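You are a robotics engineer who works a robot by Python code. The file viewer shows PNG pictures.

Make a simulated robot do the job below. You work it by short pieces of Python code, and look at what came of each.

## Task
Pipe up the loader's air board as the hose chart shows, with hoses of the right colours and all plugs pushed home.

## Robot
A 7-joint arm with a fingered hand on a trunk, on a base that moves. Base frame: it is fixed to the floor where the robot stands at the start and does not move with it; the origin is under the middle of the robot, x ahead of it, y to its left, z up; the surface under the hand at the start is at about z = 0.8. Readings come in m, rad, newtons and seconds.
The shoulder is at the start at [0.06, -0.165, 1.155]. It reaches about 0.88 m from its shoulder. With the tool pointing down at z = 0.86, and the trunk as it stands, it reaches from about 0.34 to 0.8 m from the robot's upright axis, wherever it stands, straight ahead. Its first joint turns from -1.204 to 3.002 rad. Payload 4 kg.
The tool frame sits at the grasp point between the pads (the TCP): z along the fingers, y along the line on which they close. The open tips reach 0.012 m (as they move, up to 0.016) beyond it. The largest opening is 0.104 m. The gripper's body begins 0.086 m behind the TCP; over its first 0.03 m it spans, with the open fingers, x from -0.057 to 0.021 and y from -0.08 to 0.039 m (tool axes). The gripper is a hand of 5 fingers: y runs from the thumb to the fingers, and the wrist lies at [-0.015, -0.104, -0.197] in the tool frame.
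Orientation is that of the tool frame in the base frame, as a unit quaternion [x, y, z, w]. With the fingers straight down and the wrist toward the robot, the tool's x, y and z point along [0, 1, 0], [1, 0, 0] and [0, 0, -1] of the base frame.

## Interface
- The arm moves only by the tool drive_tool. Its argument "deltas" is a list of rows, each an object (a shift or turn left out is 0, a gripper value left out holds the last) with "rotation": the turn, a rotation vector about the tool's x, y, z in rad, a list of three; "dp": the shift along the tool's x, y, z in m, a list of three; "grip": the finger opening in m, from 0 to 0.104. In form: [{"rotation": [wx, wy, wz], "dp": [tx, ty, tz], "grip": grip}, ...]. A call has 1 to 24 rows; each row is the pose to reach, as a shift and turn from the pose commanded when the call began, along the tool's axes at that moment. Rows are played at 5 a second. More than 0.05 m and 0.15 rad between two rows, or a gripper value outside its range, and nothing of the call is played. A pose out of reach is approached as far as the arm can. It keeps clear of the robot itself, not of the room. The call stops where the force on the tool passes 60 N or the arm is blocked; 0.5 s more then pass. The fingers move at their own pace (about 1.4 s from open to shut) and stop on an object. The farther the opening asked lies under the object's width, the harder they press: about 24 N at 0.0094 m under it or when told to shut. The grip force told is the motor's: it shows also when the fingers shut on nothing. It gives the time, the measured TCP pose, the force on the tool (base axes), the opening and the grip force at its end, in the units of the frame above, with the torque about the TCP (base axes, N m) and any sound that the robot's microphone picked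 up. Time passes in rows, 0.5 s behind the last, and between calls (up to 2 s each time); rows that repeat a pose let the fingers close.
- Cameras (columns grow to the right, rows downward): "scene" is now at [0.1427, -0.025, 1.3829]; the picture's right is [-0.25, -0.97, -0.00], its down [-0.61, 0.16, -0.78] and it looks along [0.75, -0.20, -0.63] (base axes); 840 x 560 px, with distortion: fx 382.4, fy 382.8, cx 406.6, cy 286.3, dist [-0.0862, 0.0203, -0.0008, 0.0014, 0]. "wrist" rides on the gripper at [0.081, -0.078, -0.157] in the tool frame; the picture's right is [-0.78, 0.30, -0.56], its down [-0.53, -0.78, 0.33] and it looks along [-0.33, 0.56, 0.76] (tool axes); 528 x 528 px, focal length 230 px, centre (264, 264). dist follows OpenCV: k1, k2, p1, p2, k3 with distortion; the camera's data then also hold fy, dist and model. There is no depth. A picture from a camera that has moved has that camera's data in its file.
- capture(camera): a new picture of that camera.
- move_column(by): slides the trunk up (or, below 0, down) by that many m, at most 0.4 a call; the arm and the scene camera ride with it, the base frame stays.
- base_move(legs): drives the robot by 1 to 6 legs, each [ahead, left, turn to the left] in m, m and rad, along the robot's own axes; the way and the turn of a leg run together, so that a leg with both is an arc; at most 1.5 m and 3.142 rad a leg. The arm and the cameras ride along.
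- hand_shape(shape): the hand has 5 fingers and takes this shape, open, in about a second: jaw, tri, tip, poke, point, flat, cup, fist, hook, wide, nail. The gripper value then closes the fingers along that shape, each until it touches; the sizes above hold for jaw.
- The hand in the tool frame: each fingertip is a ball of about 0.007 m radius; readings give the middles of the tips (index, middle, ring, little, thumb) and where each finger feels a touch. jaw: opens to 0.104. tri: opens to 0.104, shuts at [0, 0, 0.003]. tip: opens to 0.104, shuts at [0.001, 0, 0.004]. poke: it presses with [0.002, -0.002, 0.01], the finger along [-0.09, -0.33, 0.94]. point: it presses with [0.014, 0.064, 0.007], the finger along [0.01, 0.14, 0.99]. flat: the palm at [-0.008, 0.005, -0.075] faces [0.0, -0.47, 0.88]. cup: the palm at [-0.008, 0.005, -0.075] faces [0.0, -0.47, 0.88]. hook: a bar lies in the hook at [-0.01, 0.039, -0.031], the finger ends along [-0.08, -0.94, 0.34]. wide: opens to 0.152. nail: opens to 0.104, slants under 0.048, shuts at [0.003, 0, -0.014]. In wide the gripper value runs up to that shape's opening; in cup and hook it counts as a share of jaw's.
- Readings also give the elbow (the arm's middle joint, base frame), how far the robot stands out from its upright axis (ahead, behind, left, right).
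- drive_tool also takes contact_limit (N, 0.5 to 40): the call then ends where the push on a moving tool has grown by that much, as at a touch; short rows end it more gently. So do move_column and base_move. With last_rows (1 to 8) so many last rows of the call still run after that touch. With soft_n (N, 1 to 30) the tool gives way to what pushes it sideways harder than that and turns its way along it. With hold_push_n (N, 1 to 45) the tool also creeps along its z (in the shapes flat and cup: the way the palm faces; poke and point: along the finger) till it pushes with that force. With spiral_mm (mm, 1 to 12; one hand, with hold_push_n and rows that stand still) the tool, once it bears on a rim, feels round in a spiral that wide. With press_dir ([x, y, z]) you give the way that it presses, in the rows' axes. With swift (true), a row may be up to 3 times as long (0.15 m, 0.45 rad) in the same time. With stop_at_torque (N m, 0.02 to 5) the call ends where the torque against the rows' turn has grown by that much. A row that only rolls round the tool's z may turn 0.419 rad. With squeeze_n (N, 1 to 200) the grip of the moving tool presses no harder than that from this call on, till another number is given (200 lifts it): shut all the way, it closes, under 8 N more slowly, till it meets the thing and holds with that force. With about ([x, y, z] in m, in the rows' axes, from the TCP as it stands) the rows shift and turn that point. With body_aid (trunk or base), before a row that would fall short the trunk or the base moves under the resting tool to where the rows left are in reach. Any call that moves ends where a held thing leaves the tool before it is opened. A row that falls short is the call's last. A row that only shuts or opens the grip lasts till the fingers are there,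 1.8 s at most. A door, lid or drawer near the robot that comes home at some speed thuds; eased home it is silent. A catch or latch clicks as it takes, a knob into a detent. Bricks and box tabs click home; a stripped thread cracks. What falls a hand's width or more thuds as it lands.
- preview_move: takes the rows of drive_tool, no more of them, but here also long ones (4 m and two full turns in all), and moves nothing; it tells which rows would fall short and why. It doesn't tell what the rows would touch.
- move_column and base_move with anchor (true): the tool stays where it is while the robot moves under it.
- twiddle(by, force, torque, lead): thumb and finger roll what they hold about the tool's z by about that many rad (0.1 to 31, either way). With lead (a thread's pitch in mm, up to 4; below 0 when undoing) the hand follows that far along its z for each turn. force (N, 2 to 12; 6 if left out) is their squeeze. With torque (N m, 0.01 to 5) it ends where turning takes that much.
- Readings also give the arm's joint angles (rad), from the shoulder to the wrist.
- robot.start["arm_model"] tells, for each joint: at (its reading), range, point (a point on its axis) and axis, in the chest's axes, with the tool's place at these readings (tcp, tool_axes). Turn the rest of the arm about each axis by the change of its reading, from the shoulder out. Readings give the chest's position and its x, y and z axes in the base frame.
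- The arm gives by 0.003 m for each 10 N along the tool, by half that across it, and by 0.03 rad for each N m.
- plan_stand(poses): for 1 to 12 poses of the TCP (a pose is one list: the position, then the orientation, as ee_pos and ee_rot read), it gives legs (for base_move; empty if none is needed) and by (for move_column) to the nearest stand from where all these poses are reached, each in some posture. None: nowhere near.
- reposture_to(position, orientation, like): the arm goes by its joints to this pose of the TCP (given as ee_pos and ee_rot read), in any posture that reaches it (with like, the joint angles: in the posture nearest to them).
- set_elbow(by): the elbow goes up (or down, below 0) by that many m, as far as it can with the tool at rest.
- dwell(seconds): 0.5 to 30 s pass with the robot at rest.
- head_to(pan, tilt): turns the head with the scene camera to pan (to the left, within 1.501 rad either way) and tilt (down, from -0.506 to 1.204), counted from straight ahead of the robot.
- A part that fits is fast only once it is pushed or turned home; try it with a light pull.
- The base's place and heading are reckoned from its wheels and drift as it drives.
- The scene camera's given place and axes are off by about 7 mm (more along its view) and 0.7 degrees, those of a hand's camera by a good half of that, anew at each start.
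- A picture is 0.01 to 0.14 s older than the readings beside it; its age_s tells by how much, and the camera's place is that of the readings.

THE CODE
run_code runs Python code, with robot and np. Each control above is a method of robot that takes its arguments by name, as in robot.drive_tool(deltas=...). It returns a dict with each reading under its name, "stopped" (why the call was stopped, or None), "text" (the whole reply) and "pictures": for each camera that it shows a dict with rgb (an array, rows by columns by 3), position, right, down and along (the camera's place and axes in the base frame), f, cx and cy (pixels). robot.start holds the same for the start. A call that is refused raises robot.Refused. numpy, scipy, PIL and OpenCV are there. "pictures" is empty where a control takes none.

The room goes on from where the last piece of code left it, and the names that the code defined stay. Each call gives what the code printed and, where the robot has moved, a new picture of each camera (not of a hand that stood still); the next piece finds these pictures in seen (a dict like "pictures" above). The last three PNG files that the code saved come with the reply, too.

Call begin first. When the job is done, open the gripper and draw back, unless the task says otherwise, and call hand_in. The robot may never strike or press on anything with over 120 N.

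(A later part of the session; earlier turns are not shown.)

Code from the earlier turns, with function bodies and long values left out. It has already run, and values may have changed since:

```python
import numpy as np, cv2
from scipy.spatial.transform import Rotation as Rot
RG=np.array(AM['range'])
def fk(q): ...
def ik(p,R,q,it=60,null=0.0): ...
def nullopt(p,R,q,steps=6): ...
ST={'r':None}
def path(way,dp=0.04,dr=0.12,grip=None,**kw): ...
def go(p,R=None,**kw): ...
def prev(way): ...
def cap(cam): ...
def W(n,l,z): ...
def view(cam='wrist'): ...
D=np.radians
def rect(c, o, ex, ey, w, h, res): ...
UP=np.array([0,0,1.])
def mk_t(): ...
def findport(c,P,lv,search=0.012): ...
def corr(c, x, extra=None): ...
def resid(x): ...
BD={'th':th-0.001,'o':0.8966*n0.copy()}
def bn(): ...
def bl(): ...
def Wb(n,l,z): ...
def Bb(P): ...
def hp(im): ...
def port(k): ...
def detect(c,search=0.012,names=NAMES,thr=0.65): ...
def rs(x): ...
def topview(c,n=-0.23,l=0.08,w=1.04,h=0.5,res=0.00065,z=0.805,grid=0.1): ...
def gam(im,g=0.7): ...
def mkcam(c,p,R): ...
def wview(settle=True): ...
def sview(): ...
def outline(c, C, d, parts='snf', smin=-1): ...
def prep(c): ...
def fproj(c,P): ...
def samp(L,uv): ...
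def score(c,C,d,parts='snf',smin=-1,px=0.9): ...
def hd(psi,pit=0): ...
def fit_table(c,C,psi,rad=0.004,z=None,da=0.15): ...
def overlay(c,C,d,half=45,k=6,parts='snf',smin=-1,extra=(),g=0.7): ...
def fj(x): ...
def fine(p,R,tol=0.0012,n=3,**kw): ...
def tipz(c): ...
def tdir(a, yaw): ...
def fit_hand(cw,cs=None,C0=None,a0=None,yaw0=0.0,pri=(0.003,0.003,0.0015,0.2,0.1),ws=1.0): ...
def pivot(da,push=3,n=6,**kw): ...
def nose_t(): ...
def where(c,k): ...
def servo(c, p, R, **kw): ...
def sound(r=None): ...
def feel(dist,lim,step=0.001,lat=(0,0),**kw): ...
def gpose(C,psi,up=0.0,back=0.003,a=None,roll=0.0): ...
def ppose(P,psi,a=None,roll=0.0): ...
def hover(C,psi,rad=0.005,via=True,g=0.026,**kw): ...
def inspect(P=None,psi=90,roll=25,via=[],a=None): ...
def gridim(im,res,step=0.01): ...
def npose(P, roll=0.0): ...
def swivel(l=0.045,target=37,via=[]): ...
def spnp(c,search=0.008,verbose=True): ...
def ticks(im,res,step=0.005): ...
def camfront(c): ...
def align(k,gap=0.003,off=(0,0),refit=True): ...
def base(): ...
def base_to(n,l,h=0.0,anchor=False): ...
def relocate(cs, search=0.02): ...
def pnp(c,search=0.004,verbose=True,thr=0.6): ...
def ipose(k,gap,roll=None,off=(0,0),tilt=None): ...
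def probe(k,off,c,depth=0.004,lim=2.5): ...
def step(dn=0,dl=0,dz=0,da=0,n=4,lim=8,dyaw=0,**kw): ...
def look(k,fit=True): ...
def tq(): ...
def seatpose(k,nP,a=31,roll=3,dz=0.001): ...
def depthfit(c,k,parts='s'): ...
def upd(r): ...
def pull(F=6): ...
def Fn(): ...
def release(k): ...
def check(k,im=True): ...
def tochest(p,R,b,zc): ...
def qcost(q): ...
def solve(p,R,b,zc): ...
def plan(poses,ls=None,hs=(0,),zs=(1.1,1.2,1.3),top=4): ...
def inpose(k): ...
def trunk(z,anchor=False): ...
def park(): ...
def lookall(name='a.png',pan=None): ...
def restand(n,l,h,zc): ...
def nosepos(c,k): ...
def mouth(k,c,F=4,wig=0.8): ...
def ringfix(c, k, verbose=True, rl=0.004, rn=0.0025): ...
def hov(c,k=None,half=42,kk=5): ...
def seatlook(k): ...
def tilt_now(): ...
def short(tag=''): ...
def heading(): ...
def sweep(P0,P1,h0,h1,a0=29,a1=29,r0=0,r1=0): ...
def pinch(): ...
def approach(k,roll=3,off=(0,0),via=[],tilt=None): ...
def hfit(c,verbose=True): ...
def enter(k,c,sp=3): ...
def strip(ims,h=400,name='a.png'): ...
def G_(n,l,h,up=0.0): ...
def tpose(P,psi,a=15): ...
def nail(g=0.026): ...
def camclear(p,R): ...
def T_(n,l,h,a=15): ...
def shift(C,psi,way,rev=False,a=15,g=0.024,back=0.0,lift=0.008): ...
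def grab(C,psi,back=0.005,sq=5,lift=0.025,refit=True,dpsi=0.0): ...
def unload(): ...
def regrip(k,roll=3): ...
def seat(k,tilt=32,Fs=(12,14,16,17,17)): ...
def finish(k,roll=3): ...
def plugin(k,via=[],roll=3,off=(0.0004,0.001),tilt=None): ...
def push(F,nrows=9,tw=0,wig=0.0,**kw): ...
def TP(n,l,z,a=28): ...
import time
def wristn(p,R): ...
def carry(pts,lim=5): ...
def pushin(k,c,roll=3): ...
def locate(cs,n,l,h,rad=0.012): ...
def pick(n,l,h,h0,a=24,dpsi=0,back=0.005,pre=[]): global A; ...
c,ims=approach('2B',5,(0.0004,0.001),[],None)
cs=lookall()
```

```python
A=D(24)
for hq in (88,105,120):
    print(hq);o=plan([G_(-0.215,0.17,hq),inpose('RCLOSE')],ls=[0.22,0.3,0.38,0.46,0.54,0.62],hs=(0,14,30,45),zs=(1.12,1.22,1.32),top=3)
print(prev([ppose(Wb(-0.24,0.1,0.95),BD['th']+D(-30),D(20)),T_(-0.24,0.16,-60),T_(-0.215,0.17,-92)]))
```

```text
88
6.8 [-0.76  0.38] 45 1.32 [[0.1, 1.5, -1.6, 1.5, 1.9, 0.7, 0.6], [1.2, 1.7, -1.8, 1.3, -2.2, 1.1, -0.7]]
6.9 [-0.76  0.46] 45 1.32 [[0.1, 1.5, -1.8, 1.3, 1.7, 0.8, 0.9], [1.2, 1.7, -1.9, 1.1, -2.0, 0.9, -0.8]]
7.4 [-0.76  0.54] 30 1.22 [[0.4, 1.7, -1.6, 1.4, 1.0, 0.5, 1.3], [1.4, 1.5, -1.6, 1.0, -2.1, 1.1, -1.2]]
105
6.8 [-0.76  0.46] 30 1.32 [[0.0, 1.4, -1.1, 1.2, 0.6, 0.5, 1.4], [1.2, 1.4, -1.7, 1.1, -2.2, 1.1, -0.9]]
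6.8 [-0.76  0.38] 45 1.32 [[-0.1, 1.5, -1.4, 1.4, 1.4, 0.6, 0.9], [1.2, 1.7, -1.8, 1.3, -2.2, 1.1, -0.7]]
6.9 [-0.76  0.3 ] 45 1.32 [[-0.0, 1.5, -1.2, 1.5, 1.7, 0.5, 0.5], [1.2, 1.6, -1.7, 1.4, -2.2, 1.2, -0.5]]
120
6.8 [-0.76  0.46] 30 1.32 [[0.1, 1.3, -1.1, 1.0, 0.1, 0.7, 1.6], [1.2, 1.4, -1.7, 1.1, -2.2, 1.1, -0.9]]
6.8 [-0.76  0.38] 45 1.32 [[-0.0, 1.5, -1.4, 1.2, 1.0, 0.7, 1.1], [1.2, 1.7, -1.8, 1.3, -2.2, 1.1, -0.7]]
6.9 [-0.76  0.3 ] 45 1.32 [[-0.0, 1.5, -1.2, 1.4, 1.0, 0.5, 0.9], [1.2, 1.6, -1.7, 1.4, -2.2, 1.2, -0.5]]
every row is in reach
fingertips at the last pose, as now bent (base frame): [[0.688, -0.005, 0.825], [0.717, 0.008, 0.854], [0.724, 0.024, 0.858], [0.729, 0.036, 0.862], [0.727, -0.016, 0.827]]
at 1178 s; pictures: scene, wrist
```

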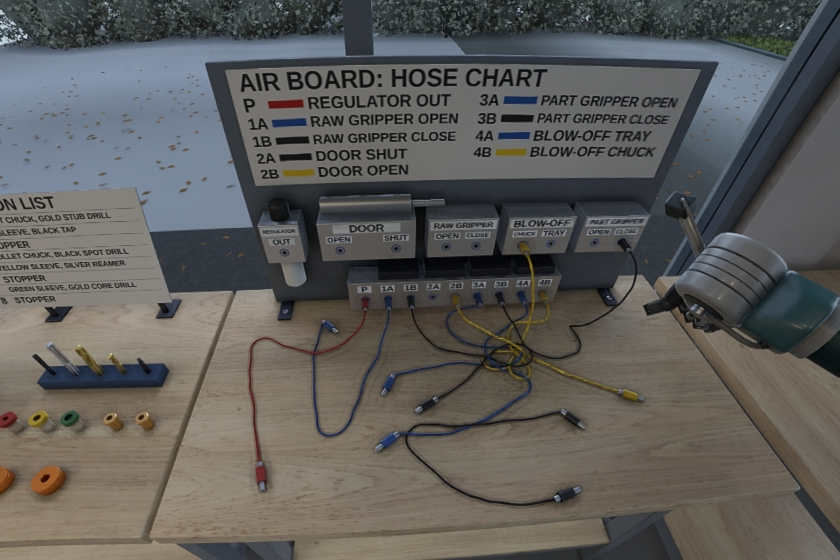

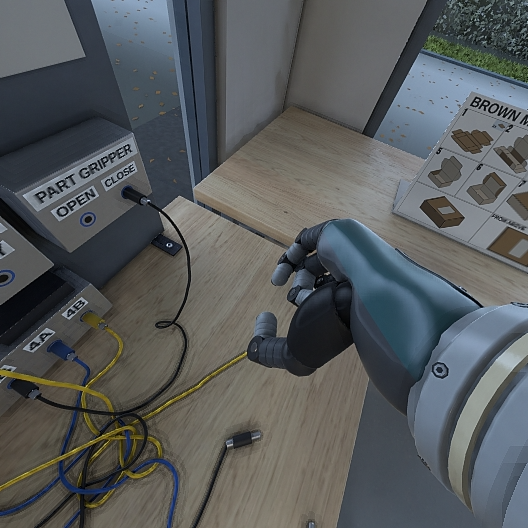

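```python
def simpath(way,b,zc,q=None):
    p0,R0=way[0]
    if q is None:q=solve(p0,R0,b,zc)
    if q is None:return None
    worst=9;jump=0;pa,Ra=p0,R0;qs=[q]
    for p,R in way[1:]:
        rv=Rot.from_matrix(Ra.T@R).as_rotvec();n=max(1,int(np.ceil(max(np.linalg.norm(p-pa)/0.03,np.linalg.norm(rv)/0.12))))
        for i in range(1,n+1):
            pc,Rc=tochest(pa+(p-pa)*i/n,Ra@Rot.from_rotvec(rv*i/n).as_matrix(),b,zc)
            q2,e=ik(pc,Rc,q,it=20)
            if e>2e-3:return None
            q2=nullopt(pc,Rc,q2,1);jump=max(jump,np.abs(q2-q).max());q=q2
            m=np.minimum(q-RG[:,0],RG[:,1]-q);worst=min(worst,m.min())
        pa,Ra=p,R;qs.append(q)
    return round(worst,2),round(jump,2),np.round(q,1).tolist()
t0=time.time()
for hq in (110,):
  for l,h in [(0.3,14),(0.3,30),(0.38,30),(0.46,14),(0.46,30),(0.54,14),(0.54,30),(0.62,14),(0.62,30),(0.46,45)]:
    for zc in (1.22,1.32):
        b=np.array([-0.76,l,D(h)])
        P0=Wb(-0.1,0.05,0.985);P1=Wb(-0.23,0.16,0.87)
        way=[inpose('RCLOSE'),ppose(P0,BD['th'],D(27))]+sweep(P0,P1,0,hq,27,24)+[G_(-0.23,0.16,hq)]
        print(hq,l,h,zc,simpath(way,b,zc))
print(time.time()-t0)
```

```text
110 0.3 14 1.22 (np.float64(0.25), np.float64(0.28), [1.0, 1.3, -1.7, 1.7, -1.7, 0.2, -2.7])
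110 0.3 14 1.32 None
110 0.3 30 1.22 None
110 0.3 30 1.32 None
110 0.38 30 1.22 (np.float64(0.21), np.float64(0.24), [0.0, 1.7, -1.1, 1.7, -2.4, -0.3, -1.9])
110 0.38 30 1.32 None
110 0.46 14 1.22 None
110 0.46 14 1.32 (np.float64(0.04), np.float64(0.5), [1.1, 1.1, -2.3, 1.1, -2.6, -0.5, -1.7])
110 0.46 30 1.22 (np.float64(0.36), np.float64(0.2), [-0.2, 1.7, -1.0, 1.5, -2.4, -0.6, -1.8])
110 0.46 30 1.32 None
110 0.54 14 1.22 None
110 0.54 14 1.32 None
110 0.54 30 1.22 (np.float64(0.43), np.float64(0.25), [-0.4, 1.7, -0.9, 1.2, -2.4, -0.8, -1.7])
110 0.54 30 1.32 None
110 0.62 14 1.22 None
110 0.62 14 1.32 None
110 0.62 30 1.22 (np.float64(0.22), np.float64(0.45), [-0.3, 1.5, -1.0, 0.7, -2.6, -1.1, -1.6])
110 0.62 30 1.32 None
110 0.46 45 1.22 (np.float64(0.29), np.float64(0.16), [0.7, 1.8, -2.1, 1.4, -2.1, -0.8, -2.0])
110 0.46 45 1.32 None
1.3395240306854248
at 1178 s; pictures: none, as the robot has not moved
```

```python
def elbow_of(q,b,zc):
    pts=fk(np.array(q))[2];e=pts[3];c_,s_=np.cos(b[2]),np.sin(b[2])
    return np.round([b[0]+c_*e[0]-s_*e[1],b[1]+s_*e[0]+c_*e[1],zc+e[2]],2)
for (n,l_,hq) in ((-0.215,0.17,80),(-0.24,0.16,120),(-0.19,0.229,150),(-0.307,0.235,125)):
  for l,h in [(0.22,14),(0.38,14),(0.38,30),(0.46,30),(0.54,30),(0.46,45),(0.54,45)]:
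    for zc in (1.22,):
        b=np.array([-0.76,l,D(h)])
        P0=Wb(-0.14,0.08,0.985);P1=Wb(n,l_,0.87)
        way=[ppose(P0,BD['th'],D(27))]+sweep(P0,P1,0,hq,27,24)+[G_(n,l_,hq)]
        s=simpath(way,b,zc);print(hq,l,h,zc,s,elbow_of(s[2],b,zc) if s else '')
```

```text
80 0.22 14 1.22 None 
80 0.38 14 1.22 (np.float64(0.04), np.float64(0.15), [0.6, 1.4, -1.3, 1.8, -2.8, 0.4, -1.3]) [-0.54 -0.08  1.16]
80 0.38 30 1.22 None 
80 0.46 30 1.22 (np.float64(0.07), np.float64(0.18), [1.7, 1.9, -2.5, 1.7, -2.6, 0.1, -1.6]) [-0.55  0.02  1.19]
80 0.54 30 1.22 (np.float64(0.35), np.float64(0.13), [1.0, 1.8, -2.1, 1.5, -2.0, -0.3, -2.0]) [-0.51  0.11  1.24]
80 0.46 45 1.22 (np.float64(0.15), np.float64(0.13), [1.6, 2.2, -2.4, 1.7, -2.5, -0.0, -1.7]) [-0.54  0.05  1.2 ]
80 0.54 45 1.22 (np.float64(0.09), np.float64(0.13), [1.4, 2.1, -2.5, 1.4, -2.3, -0.3, -1.7]) [-0.51  0.14  1.23]
120 0.22 14 1.22 (np.float64(0.18), np.float64(0.31), [1.3, 1.1, -2.0, 1.7, -1.8, 0.2, -2.6]) [-0.44 -0.17  1.17]
120 0.38 14 1.22 None 
120 0.38 30 1.22 (np.float64(0.19), np.float64(0.3), [-0.4, 1.7, -0.7, 1.6, -2.6, -0.5, -1.8]) [-0.44 -0.01  1.24]
120 0.46 30 1.22 (np.float64(0.32), np.float64(0.3), [-0.4, 1.7, -0.8, 1.4, -2.5, -0.7, -1.8]) [-0.44  0.07  1.24]
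120 0.54 30 1.22 (np.float64(0.24), np.float64(0.3), [-0.5, 1.6, -0.8, 1.1, -2.6, -0.9, -1.7]) [-0.45  0.14  1.21]
120 0.46 45 1.22 (np.float64(0.23), np.float64(0.14), [0.5, 1.8, -2.1, 1.3, -2.2, -0.9, -2.0]) [-0.39  0.12  1.27]
120 0.54 45 1.22 (np.float64(0.25), np.float64(0.14), [0.4, 1.6, -2.3, 1.0, -2.0, -1.2, -2.0]) [-0.37  0.22  1.21]
150 0.22 14 1.22 None 
150 0.38 14 1.22 None 
150 0.38 30 1.22 None 
150 0.46 30 1.22 None 
150 0.54 30 1.22 None 
150 0.46 45 1.22 (np.float64(0.0), np.float64(0.13), [-0.3, 1.6, -0.9, 1.1, -2.9, -1.0, -1.8]) [-0.36  0.15  1.21]
150 0.54 45 1.22 (np.float64(0.07), np.float64(0.13), [0.0, 1.5, -1.4, 0.7, -2.8, -1.3, -1.8]) [-0.36  0.23  1.18]
125 0.22 14 1.22 (np.float64(0.11), np.float64(0.2), [0.9, 1.1, -1.6, 1.9, -2.3, 0.4, -2.2]) [-0.46 -0.18  1.11]
125 0.38 14 1.22 None 
125 0.38 30 1.22 (np.float64(0.1), np.float64(0.26), [0.0, 1.7, -1.1, 1.9, -2.4, -0.2, -2.1]) [-0.45 -0.02  1.25]
125 0.46 30 1.22 (np.float64(0.25), np.float64(0.18), [-0.1, 1.8, -1.1, 1.7, -2.4, -0.5, -2.1]) [-0.45  0.06  1.28]
125 0.54 30 1.22 (np.float64(0.38), np.float64(0.16), [-0.2, 1.8, -1.2, 1.5, -2.4, -0.8, -2.0]) [-0.44  0.15  1.28]
125 0.46 45 1.22 (np.float64(0.15), np.float64(0.12), [0.7, 1.9, -2.1, 1.7, -2.3, -0.7, -2.2]) [-0.42  0.11  1.29]
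125 0.54 45 1.22 (np.float64(0.16), np.float64(0.13), [0.5, 1.8, -2.2, 1.5, -2.2, -1.0, -2.2]) [-0.4   0.2   1.27]
at 1178 s; pictures: none, as the robot has not moved
```

```python
print(ST['r']['joint angles'],ST['r']['chest position'])
for (n,l_,hq,k) in ((-0.215,0.17,85,'RCLOSE'),(-0.24,0.16,110,'RCLOSE'),(-0.19,0.229,145,'TRAY'),(-0.307,0.235,118,'TRAY')):
    P0=Wb(-0.16,0.08,0.985);P1=Wb(n,l_,0.87)
    way=[ppose(P0,BD['th'],D(27))]+sweep(P0,P1,0,hq,27,24)+[G_(n,l_,hq)]+sweep(P1,P0,hq,0,24,27)+[inpose(k)]
    print(hq,len(way),prev(way).split('\n')[0])
```

```text
[1.848, 1.878, -1.824, 2.187, -2.405, 1.506, -1.016] [0.2102, 0.1668, 1.2194]
85 9 would fall short: row 6 (row 6: joint 5 at its end (1 is at the shoulder); short by 0.073 m and 0.332 rad; another posture of the arm reaches the last pose; with body_aid the robot looks for a place from which the rows are in reach)
110 9 every row is in reach
145 11 would fall short: row 5, 6, 7 (row 5: joint 7 at its end (1 is at the shoulder); short by 0.02 m and 0.262 rad; another posture of the arm reaches the last pose; with body_aid the robot looks for a place from which the rows are in reach)
118 9 every row is in reach
at 1178 s; pictures: scene, wrist
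```

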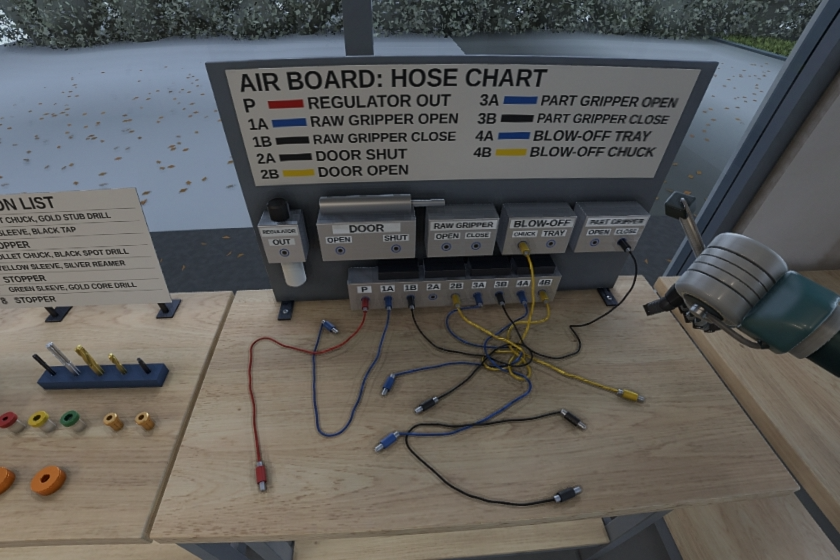

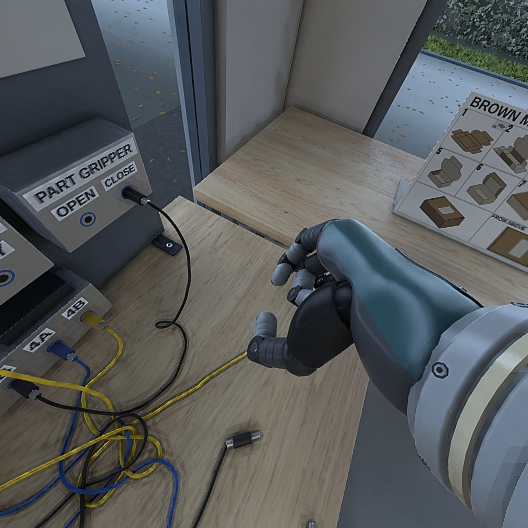

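```python
go(*ppose(Wb(-0.17,0.08,0.985),BD['th'],D(27)))
A=D(24)
C,psi,hh=locate(cs,-0.24,0.16,120)
w1=sweep(pinch(),C+0.07*UP,0,hh-4,27,24)
t=prev(w1+[gpose(C,psi-D(4),-0.004)]+sweep(C+0.06*UP,Wb(-0.16,0.08,0.985),hh-4,0,24,27)+[inpose('RCLOSE')]);print(t)
if t.startswith('every'):
    ok=path(w1,dr=0.1);print(ok,ST['r']['joint angles'],Bb(np.array(ST['r']['elbow'])))
    if ok:
        go(*gpose(C,psi-D(4),0.022),grip=0.026,contact_limit=4)
        c=wview();C,psi,sc=fit_table(c,C,psi,rad=0.005);print('fit',Bb(C),round(np.degrees(psi-BD['th']),1),round(sc,1));strip([overlay(c,C,hd(psi),60,4)],400,'a.png')
        print(ST['r']['joint angles'])
```

```text
plug [-0.242  0.158] 115.1 7.3
every row is in reach
fingertips at the last pose, as now bent (base frame): [[0.861, -0.203, 0.989], [0.844, -0.175, 1.016], [0.827, -0.168, 1.017], [0.815, -0.163, 1.02], [0.871, -0.163, 0.992]]
True [1.492, 1.246, -2.093, 2.026, -2.412, 0.367, -1.819] [-0.4458 -0.2015  1.2014]
fit [-0.2401  0.1596  0.807 ] 119.7 8.3
[1.271, 1.203, -1.983, 1.932, -2.618, 0.304, -1.689]
at 1187 s; pictures: scene, wrist, a.png
```

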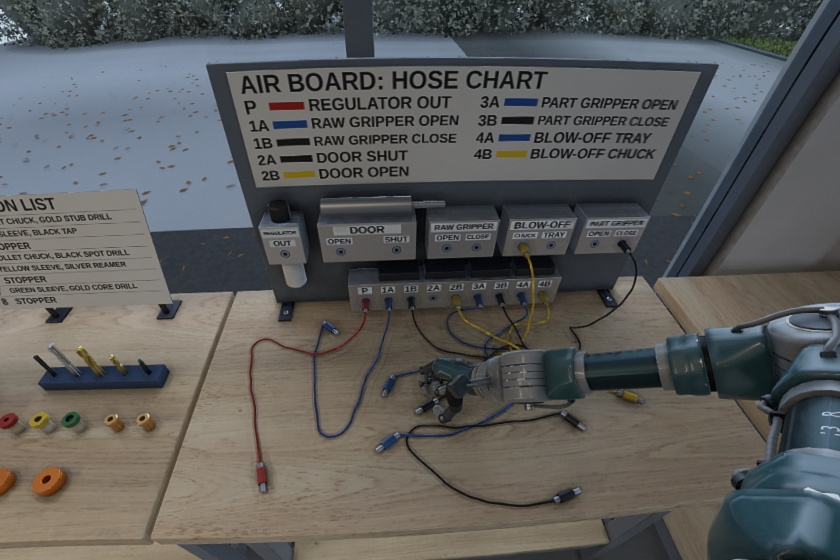

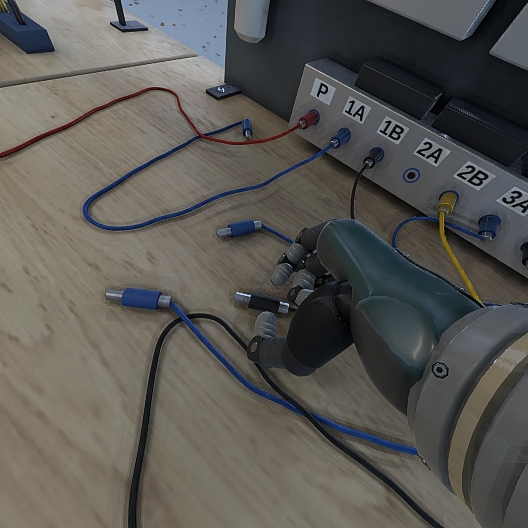

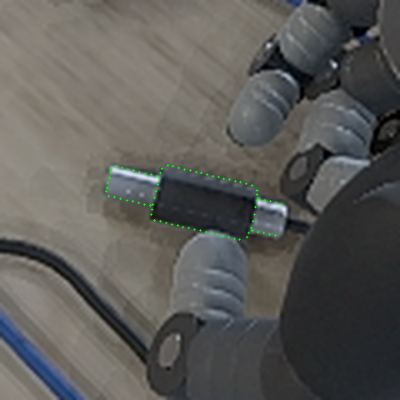

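```python
print(prev([gpose(C,psi-D(2),0.016),gpose(C,psi-D(2),-0.004)]).split('\n')[0])
ok,im0=grab(C,psi,dpsi=-2);print(ok,ST['r']['joint angles']);strip([im0],400,'a.png')
```

```text
every row is in reach
fit [-0.2399  0.1595  0.807 ] 119.3 8.0
down | t 1192.9 F [-0.2  0.2  2.7] w 0.0258 gf 0.1 ----x
lift (tips z 0.8086) | t 1196.9 F [ 0.   0.1 -0. ] w 0.0084 gf 5.6 x---x
hand: C [ 7.6 -0.2 -8.8] yaw -6.1 sc 7.1
True [1.436, 1.155, -2.164, 1.864, -2.318, 0.178, -1.993]
at 1197 s; pictures: scene, wrist, a.png
```

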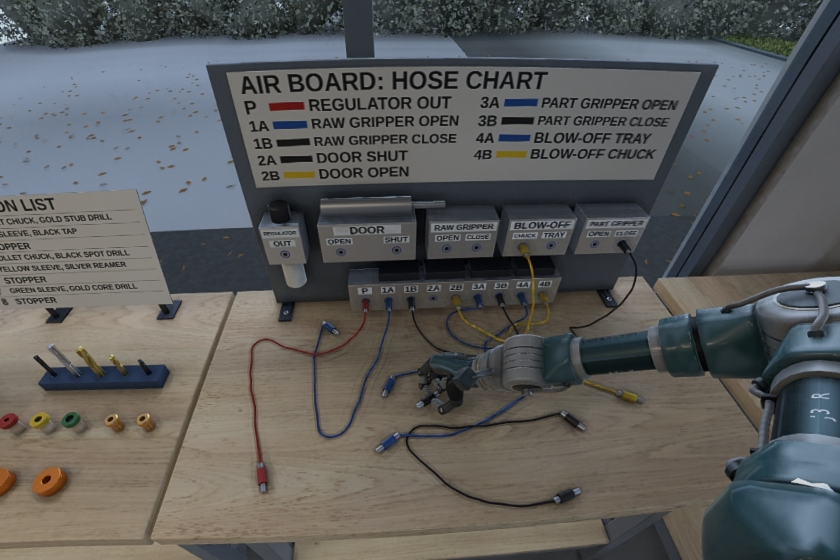

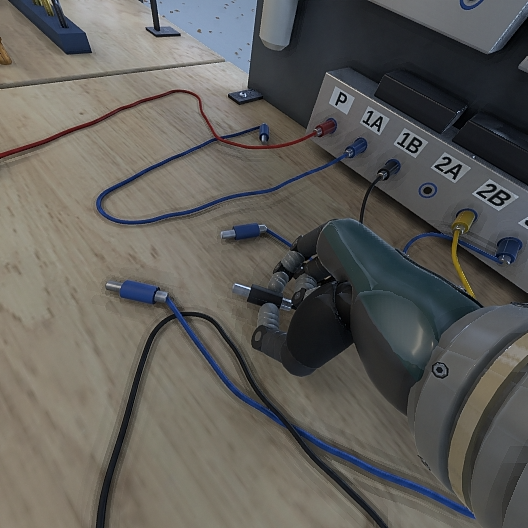

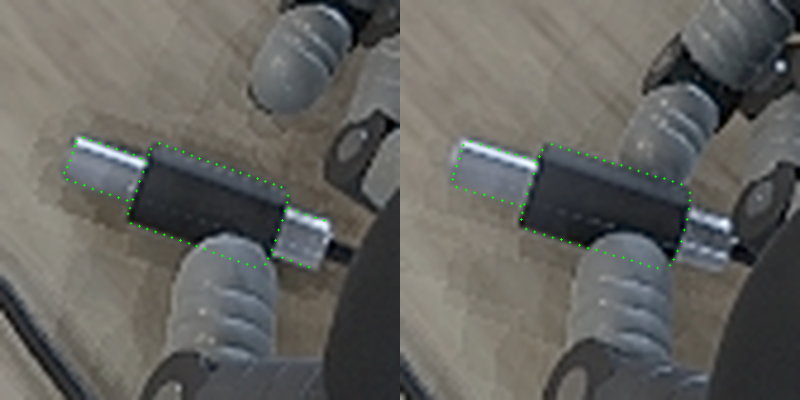

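```python
pts=[(-0.23,0.13,0.88,105),(-0.21,0.10,0.92,70),(-0.17,0.075,0.955,35),(-0.09,0.045,0.99,0)]
t=prev([ppose(Wb(n,l,z),BD['th']+D(h),D(27)) for n,l,z,h in pts]+[inpose('RCLOSE')]);print(t.split('\n')[0])
if t.startswith('every'):
    ok=carry(pts,lim=4);print(ok,ST['r']['joint angles'])
    if ok:
        c,ims=approach('RCLOSE',3,(0.0004,0.001),[],None);short('appr');print(ST['r']['joint angles']);strip(ims,450,'a.png')
```

```text
every row is in reach
at -0.23,0.13,0.88,105 | t 1198.2 F [ 1.3  0.4 -1.3] w 0.0084 gf 5.2 x---x
at -0.21,0.1,0.92,70 | t 1200.1 F [-0.4 -0.8  0.5] w 0.0083 gf 4.9 x---x
at -0.17,0.075,0.955,35 | t 1202.0 F [-0.9 -0.   0. ] w 0.008 gf 5.7 x---x
at -0.09,0.045,0.99,0 | t 1203.9 F [ 0.4 -0.1  0.4] w 0.0083 gf 5.3 x---x
True [1.401, 0.904, -1.56, 1.712, -2.382, 1.848, -0.407]
pnp 2 dx mm [ 1.  -0.3 -0.1] rms 0.03
hand: C [ 7.7 -0.2 -8.8] yaw -2.4 sc 7.2
nose vs RCLOSE: n,l,z mm [-33.   -1.4   0.2] yaw -1.9 pitch 5.7
ring score 0.208 dl,dn -0.6 -0.8
nose vs RCLOSE: n,l,z mm [-15.7  -1.2  -0.2] yaw -0.1 pitch 5.9
ring score 0.119 dl,dn -0.4 -1.5
nose vs RCLOSE: n,l,z mm [-3.7  0.4  0.4] yaw -0.0 pitch 5.8
cam front -0.0147
appr | t 1208.5 F [-0.   0.1  0.3] w 0.0077 gf 9.0 x---x
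[1.408, 0.813, -1.538, 1.463, -2.363, 1.745, -0.485]
at 1209 s; pictures: scene, wrist, a.png
```

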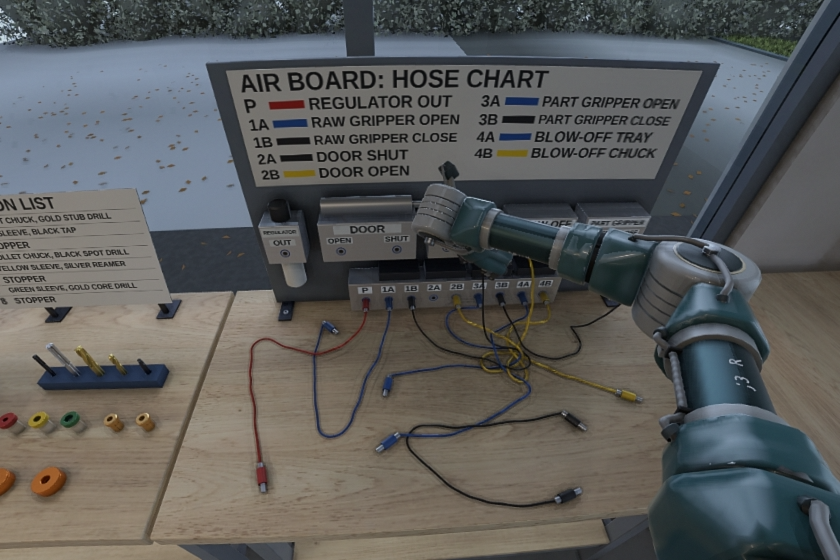

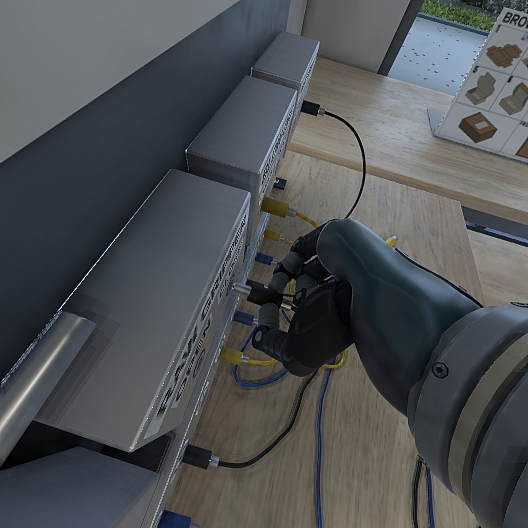

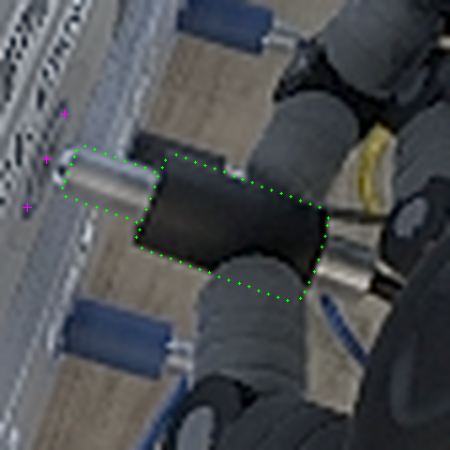

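```python
pushin('RCLOSE',c,3)
```

```text
feel moved [ 3.6 -0.3 -0.6] stop=False | t 1209.9 F [-0.7 -0.7 -1. ] w 0.0076 gf 11.0 x---x
   >> 1222.8 the tool went since the first touch: [0.0057, -0.0008, 0.0023]
stopped in row 4: it sank and bears again, or is held from two sides; the commanded pose i | t 1222.8 F [-4.8  1.  -1.6] w 0.0068 gf 24.0 x---x
hand: C [ 7.1  0.1 -9. ] yaw -5.1 sc 6.2
nose vs RCLOSE: n,l,z mm [5.3 2.1 3.6] yaw 5.0 pitch 9.5
   gap 8.0 sc 7.3 pinch [-26.5   0.9   1.8] tq [-0.01  0.08  0.03] cam -0.0194
push 12: [ 3.4 -0.8  1. ]  | t 1226.4 F [-10.4   0.6  -0.9] w 0.0069 gf 23.8 x---x
   gap 5.0 sc 7.7 pinch [-22.7   0.7   2.5] tq [-0.03  0.09 -0.01] cam -0.0153
   >> 1230.0 heard: snap
push 14: [ 5.2 -0.5  0.7]  | t 1230.0 F [-13.8   1.1   0.6] w 0.007 gf 24.0 x---x
   gap 1.6 sc 6.7 pinch [-17.5   0.4   2.4] tq [-0.06  0.07 -0.07] cam -0.0102
push 15: [ 0.2 -0.3  0.7]  | t 1232.0 F [-13.7   0.7  -0.3] w 0.0072 gf 24.1 x---x
   gap 1.4 sc 6.7 pinch [-17.4   0.4   2.2] tq [-0.02  0.05 -0.05] cam -0.0102
step [-1.5 -0.   0.5] stop=False | t 1232.7 F [-1.9 -0.4  2.1] w 0.0072 gf 24.0 x---x
released | t 1235.8 F [-0.5  0.2 -0.5] w 0.0191 gf 0.1 
pnp 4 dx mm [ 0.3 -0.1  0.7] rms 0.08
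CHECK RCLOSE gap -1.8 sc 5.7
RCLOSE OK
at 1237 s; pictures: scene, wrist, a.png
```

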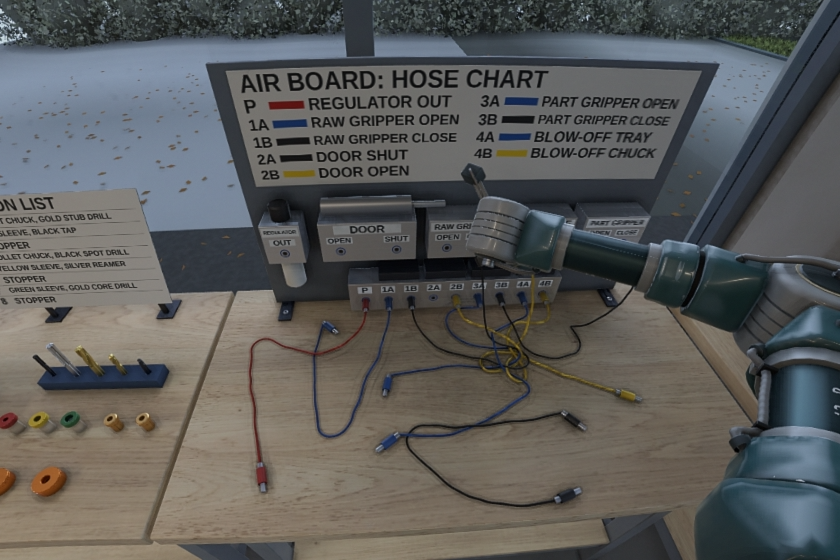

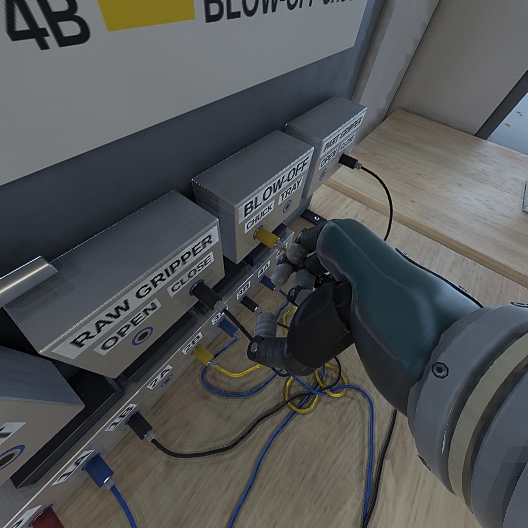

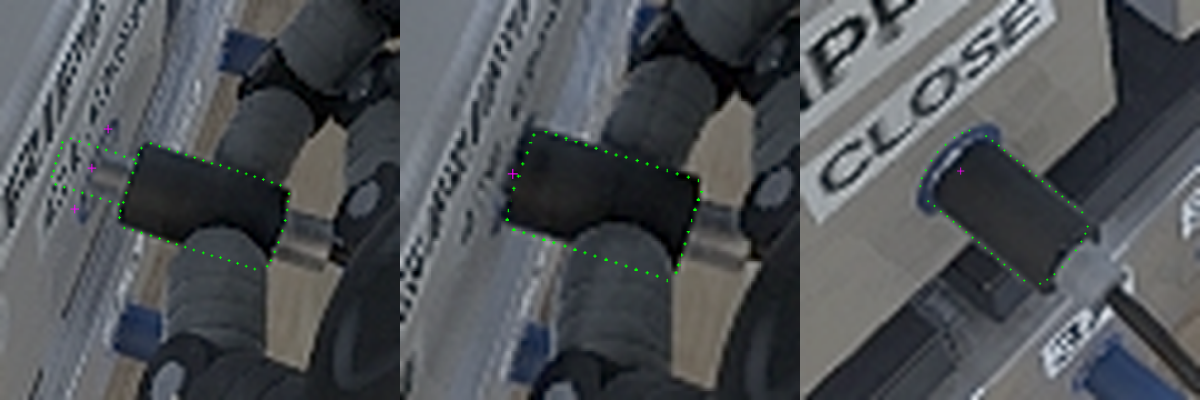

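```python
path([ppose(Wb(-0.19,0.0,1.04),BD['th']+D(20),D(27)),ppose(Wb(-0.24,-0.2,1.05),BD['th']+D(10),D(27))])
cs=lookall()
```

```text
at 1240 s; pictures: scene, wrist, a.png
```

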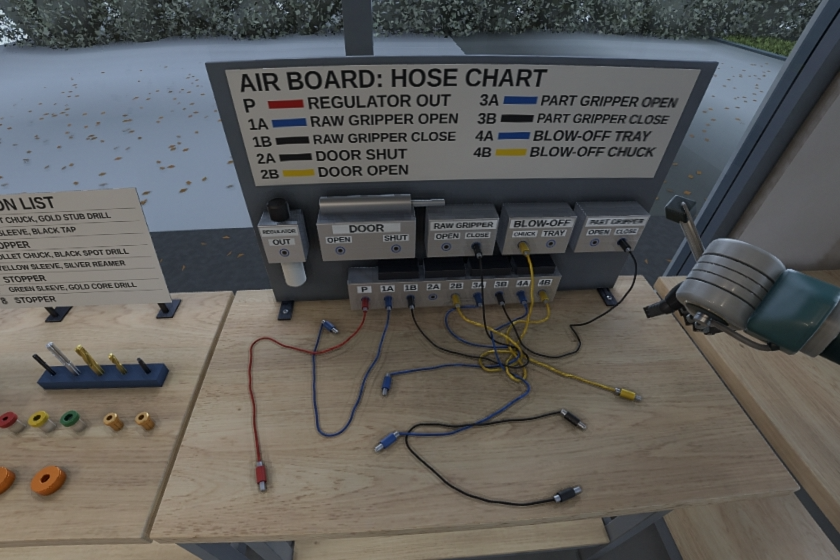

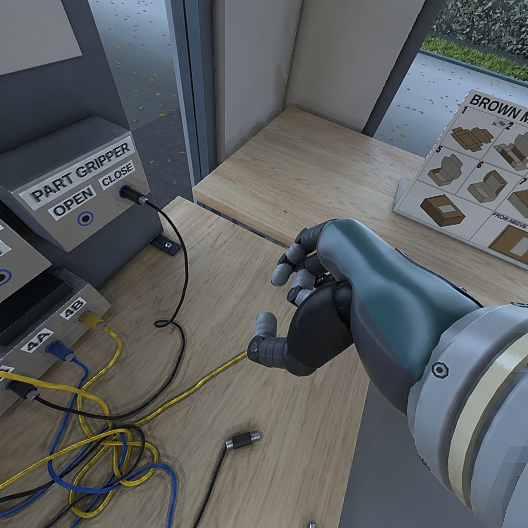

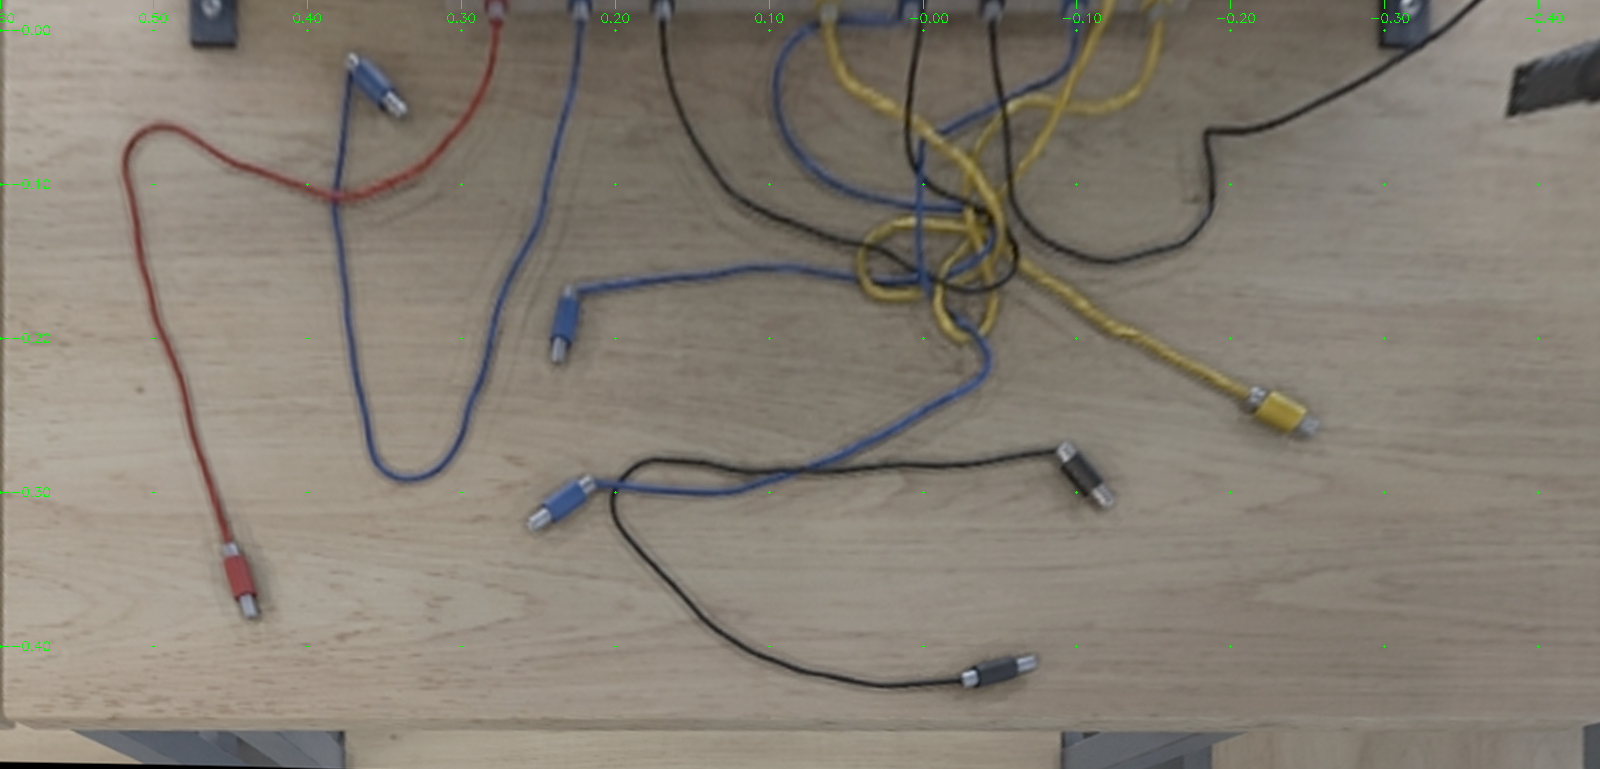

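```python
A=D(24)
C,psi,hh=locate(cs,-0.191,0.233,171)
for (n,l_,hq) in ((-0.215,0.215,112),(-0.225,0.2,115),(-0.235,0.185,118),(-0.2,0.2,100)):
    P0=Wb(-0.17,0.08,0.985);P1=Wb(n,l_,0.87)
    way=[ppose(P0,BD['th'],D(27))]+sweep(P0,P1,0,hq,27,24)+[G_(n,l_,hq)]+sweep(P1,Wb(-0.2,0.0,0.96),hq,10,24,27)+[ppose(Wb(-0.1,-0.2,0.99),BD['th'],D(27)),inpose('POPEN')]
    print(n,l_,hq,len(way),prev(way).split('\n')[0])
print(prev([ppose(Wb(-0.22,0.15,0.98),BD['th'],D(20)),T_(-0.191,0.233,-9),T_(-0.225,0.2,-65)]).split('\n')[0])
```

```text
plug [-0.19   0.233] 168.3 7.6
-0.215 0.215 112 10 every row is in reach
-0.225 0.2 115 10 every row is in reach
-0.235 0.185 118 10 every row is in reach
-0.2 0.2 100 10 every row is in reach
every row is in reach
at 1240 s; pictures: scene, wrist
```

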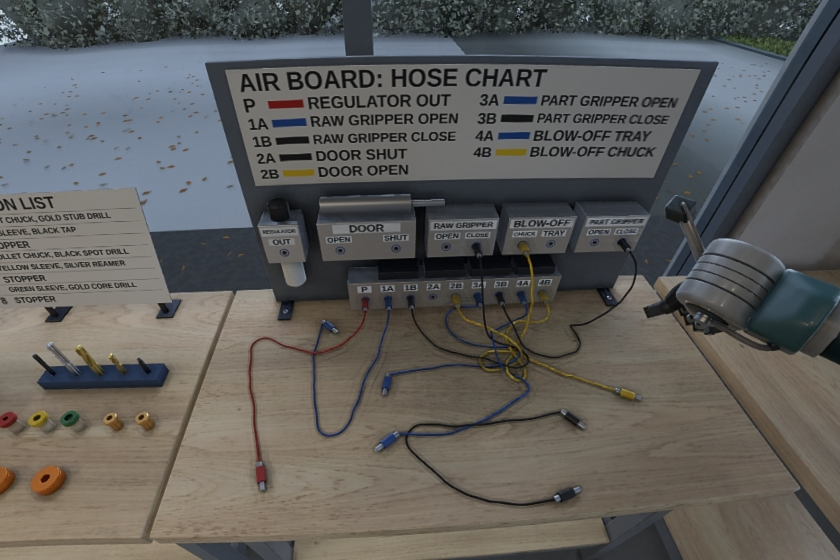

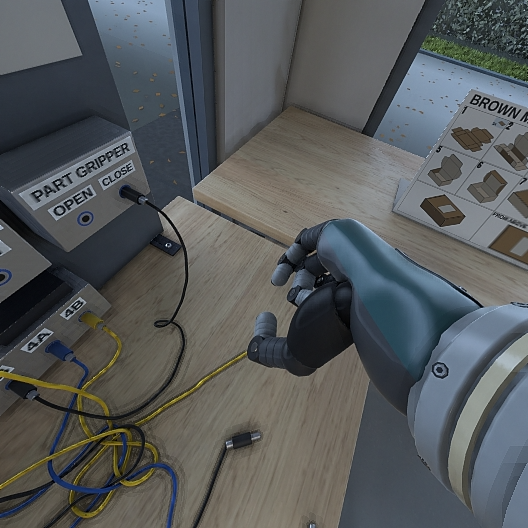

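```python
if go(*ppose(Wb(-0.22,0.15,0.98),BD['th'],D(20))):
    ok,im=shift(C,psi,[(-0.2,0.228,140,0.006),(-0.212,0.218,105,0.005)],rev=True,g=0.024,back=-0.002,lift=0.005)
    print(ok);strip([im],400,'b.png')
    go(*ppose(Wb(-0.19,0.08,0.985),BD['th'],D(27)));nail();cs=lookall()
```

```text
fit [-0.1899  0.2334  0.807 ] 167.6 7.4
down | t 1255.7 F [0.4 0.2 3.2] w 0.0219 gf 0.0 ----x
shut | t 1258.7 F [0.  0.2 3.3] w 0.0114 gf 3.9 x---x
moved | t 1261.8 F [ 0.4  0.8 -0.6] w 0.0112 gf 3.3 x---x
True
at 1271 s; pictures: scene, wrist, b.png, a.png
```

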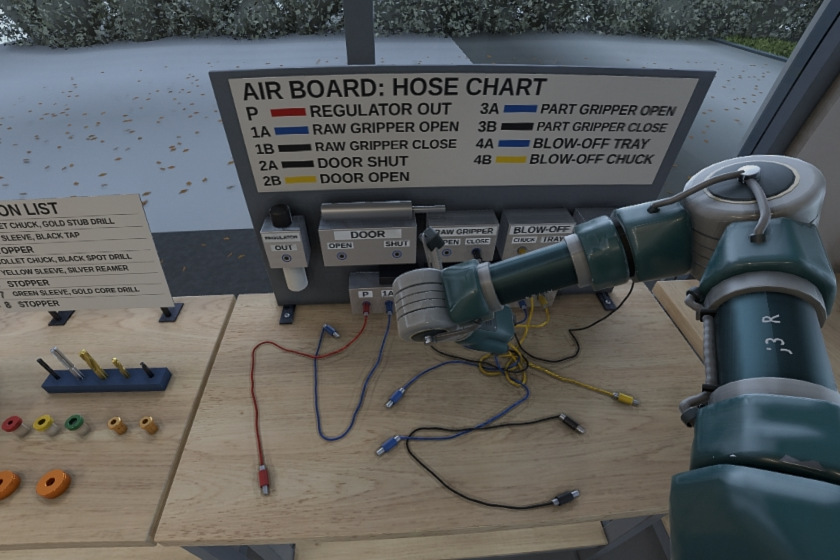

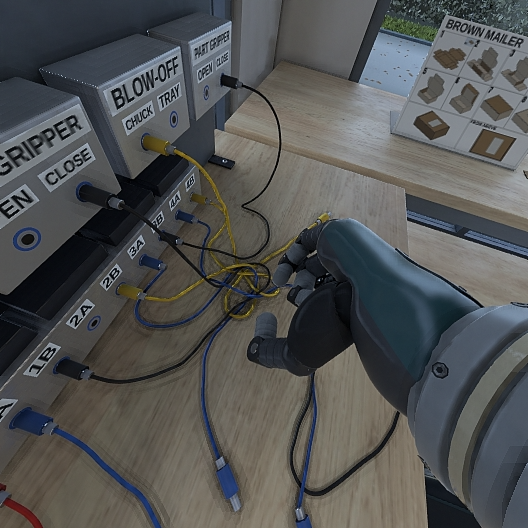

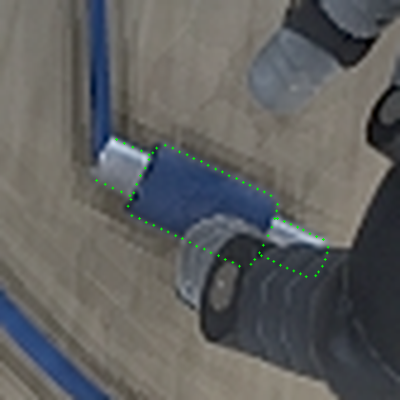

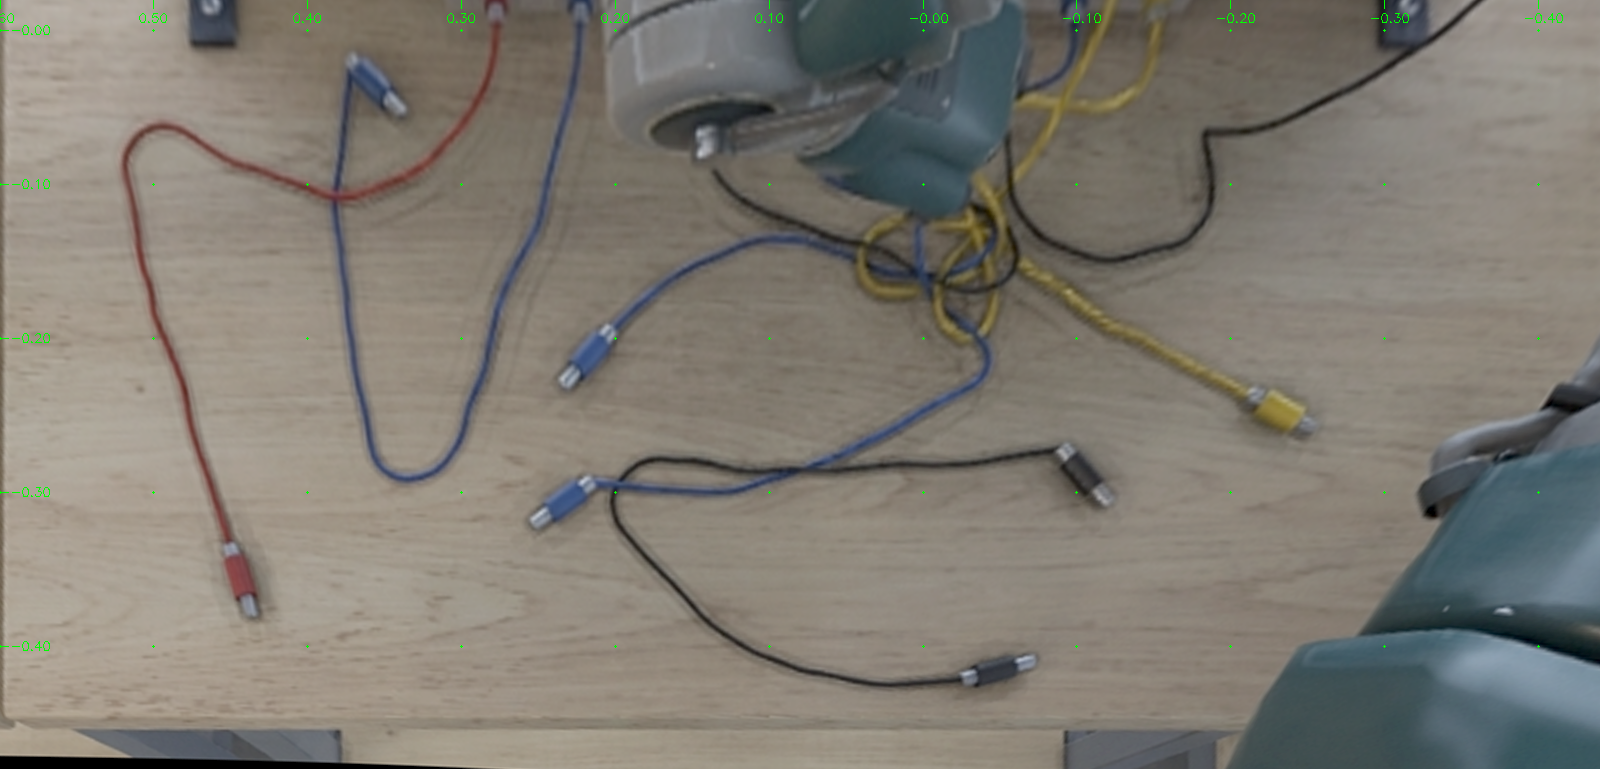

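```python
A=D(24)
C,psi,hh=locate(cs,-0.21,0.217,141)
print(ST['r']['joint angles'])
for dq in (0,-5,-10,-14):
    hq=hh+dq
    way=sweep(pinch(),C+0.07*UP,0,hq,27,24)+[gpose(C,psi+D(dq),-0.004)]+sweep(C+0.06*UP,Wb(-0.2,0.0,0.96),hq,10,24,27)+[ppose(Wb(-0.1,-0.2,0.99),BD['th'],D(27)),inpose('POPEN')]
    print(hq,len(way),prev(way).split('\n')[0])
print(solve(*inpose('POPEN'),base(),1.22))
```

```text
plug [-0.212  0.217] 138.3 8.6
[1.822, 0.813, -2.192, 2.053, -2.084, 1.745, 0.108]
138.26694789264002 11 would fall short: row 4, 5, 6 (row 4: joint 7 at its end (1 is at the shoulder); short by 0.009 m and 0.122 rad; another posture of the arm reaches the last pose; with body_aid the robot looks for a place from which the rows are in reach)
133.26694789264002 11 would fall short: row 5 (row 5: joint 7 at its end (1 is at the shoulder); short by 0.057 m and 0.017 rad; another posture of the arm reaches the last pose; with body_aid the robot looks for a place from which the rows are in reach)
128.26694789264002 10 every row is in reach
124.26694789264002 10 every row is in reach
[ 1.5431  1.132  -1.7449  1.1478 -2.2008  1.2822 -1.0026]
at 1271 s; pictures: scene, wrist
```

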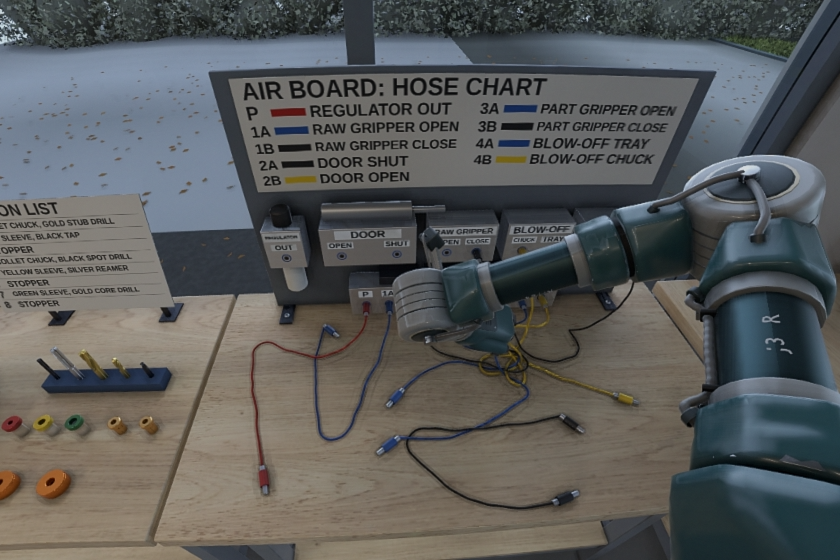

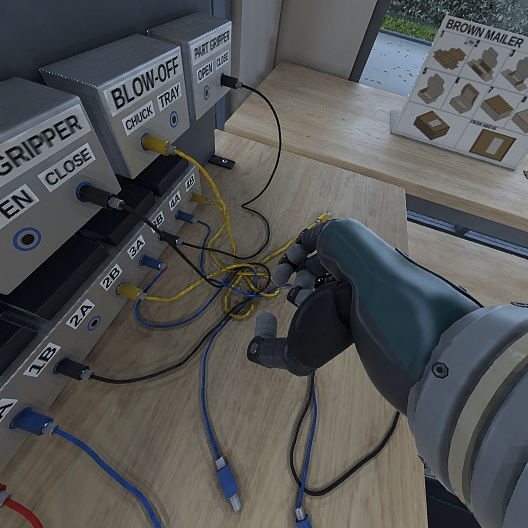

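```python
ok=pick(-0.212,0.217,138,0,dpsi=-11);print(ok,ST['r']['joint angles'])
```

```text
plug [-0.212  0.217] 138.3 8.6
every row is in reach [[-0.334, 0.151, 1.113], [-0.336, 0.109, 1.087], [-0.301, 0.08, 1.062], [-0.239, 0.082, 1.037]]
fit [-0.211   0.2179  0.807 ] 138.3 8.4
fit [-0.2114  0.2184  0.807 ] 138.4 8.6
down | t 1285.2 F [ 0.2 -0.4  2.6] w 0.0267 gf 0.0 ----x
lift (tips z 0.8083) | t 1289.5 F [ 0.2 -0.  -0.4] w 0.0087 gf 5.1 x---x
hand: C [ 7.8 -0.2 -8.7] yaw -9.8 sc 7.4
True [1.358, 0.976, -2.004, 1.691, -1.55, 0.244, -2.805]
at 1290 s; pictures: scene, wrist, a.png
```

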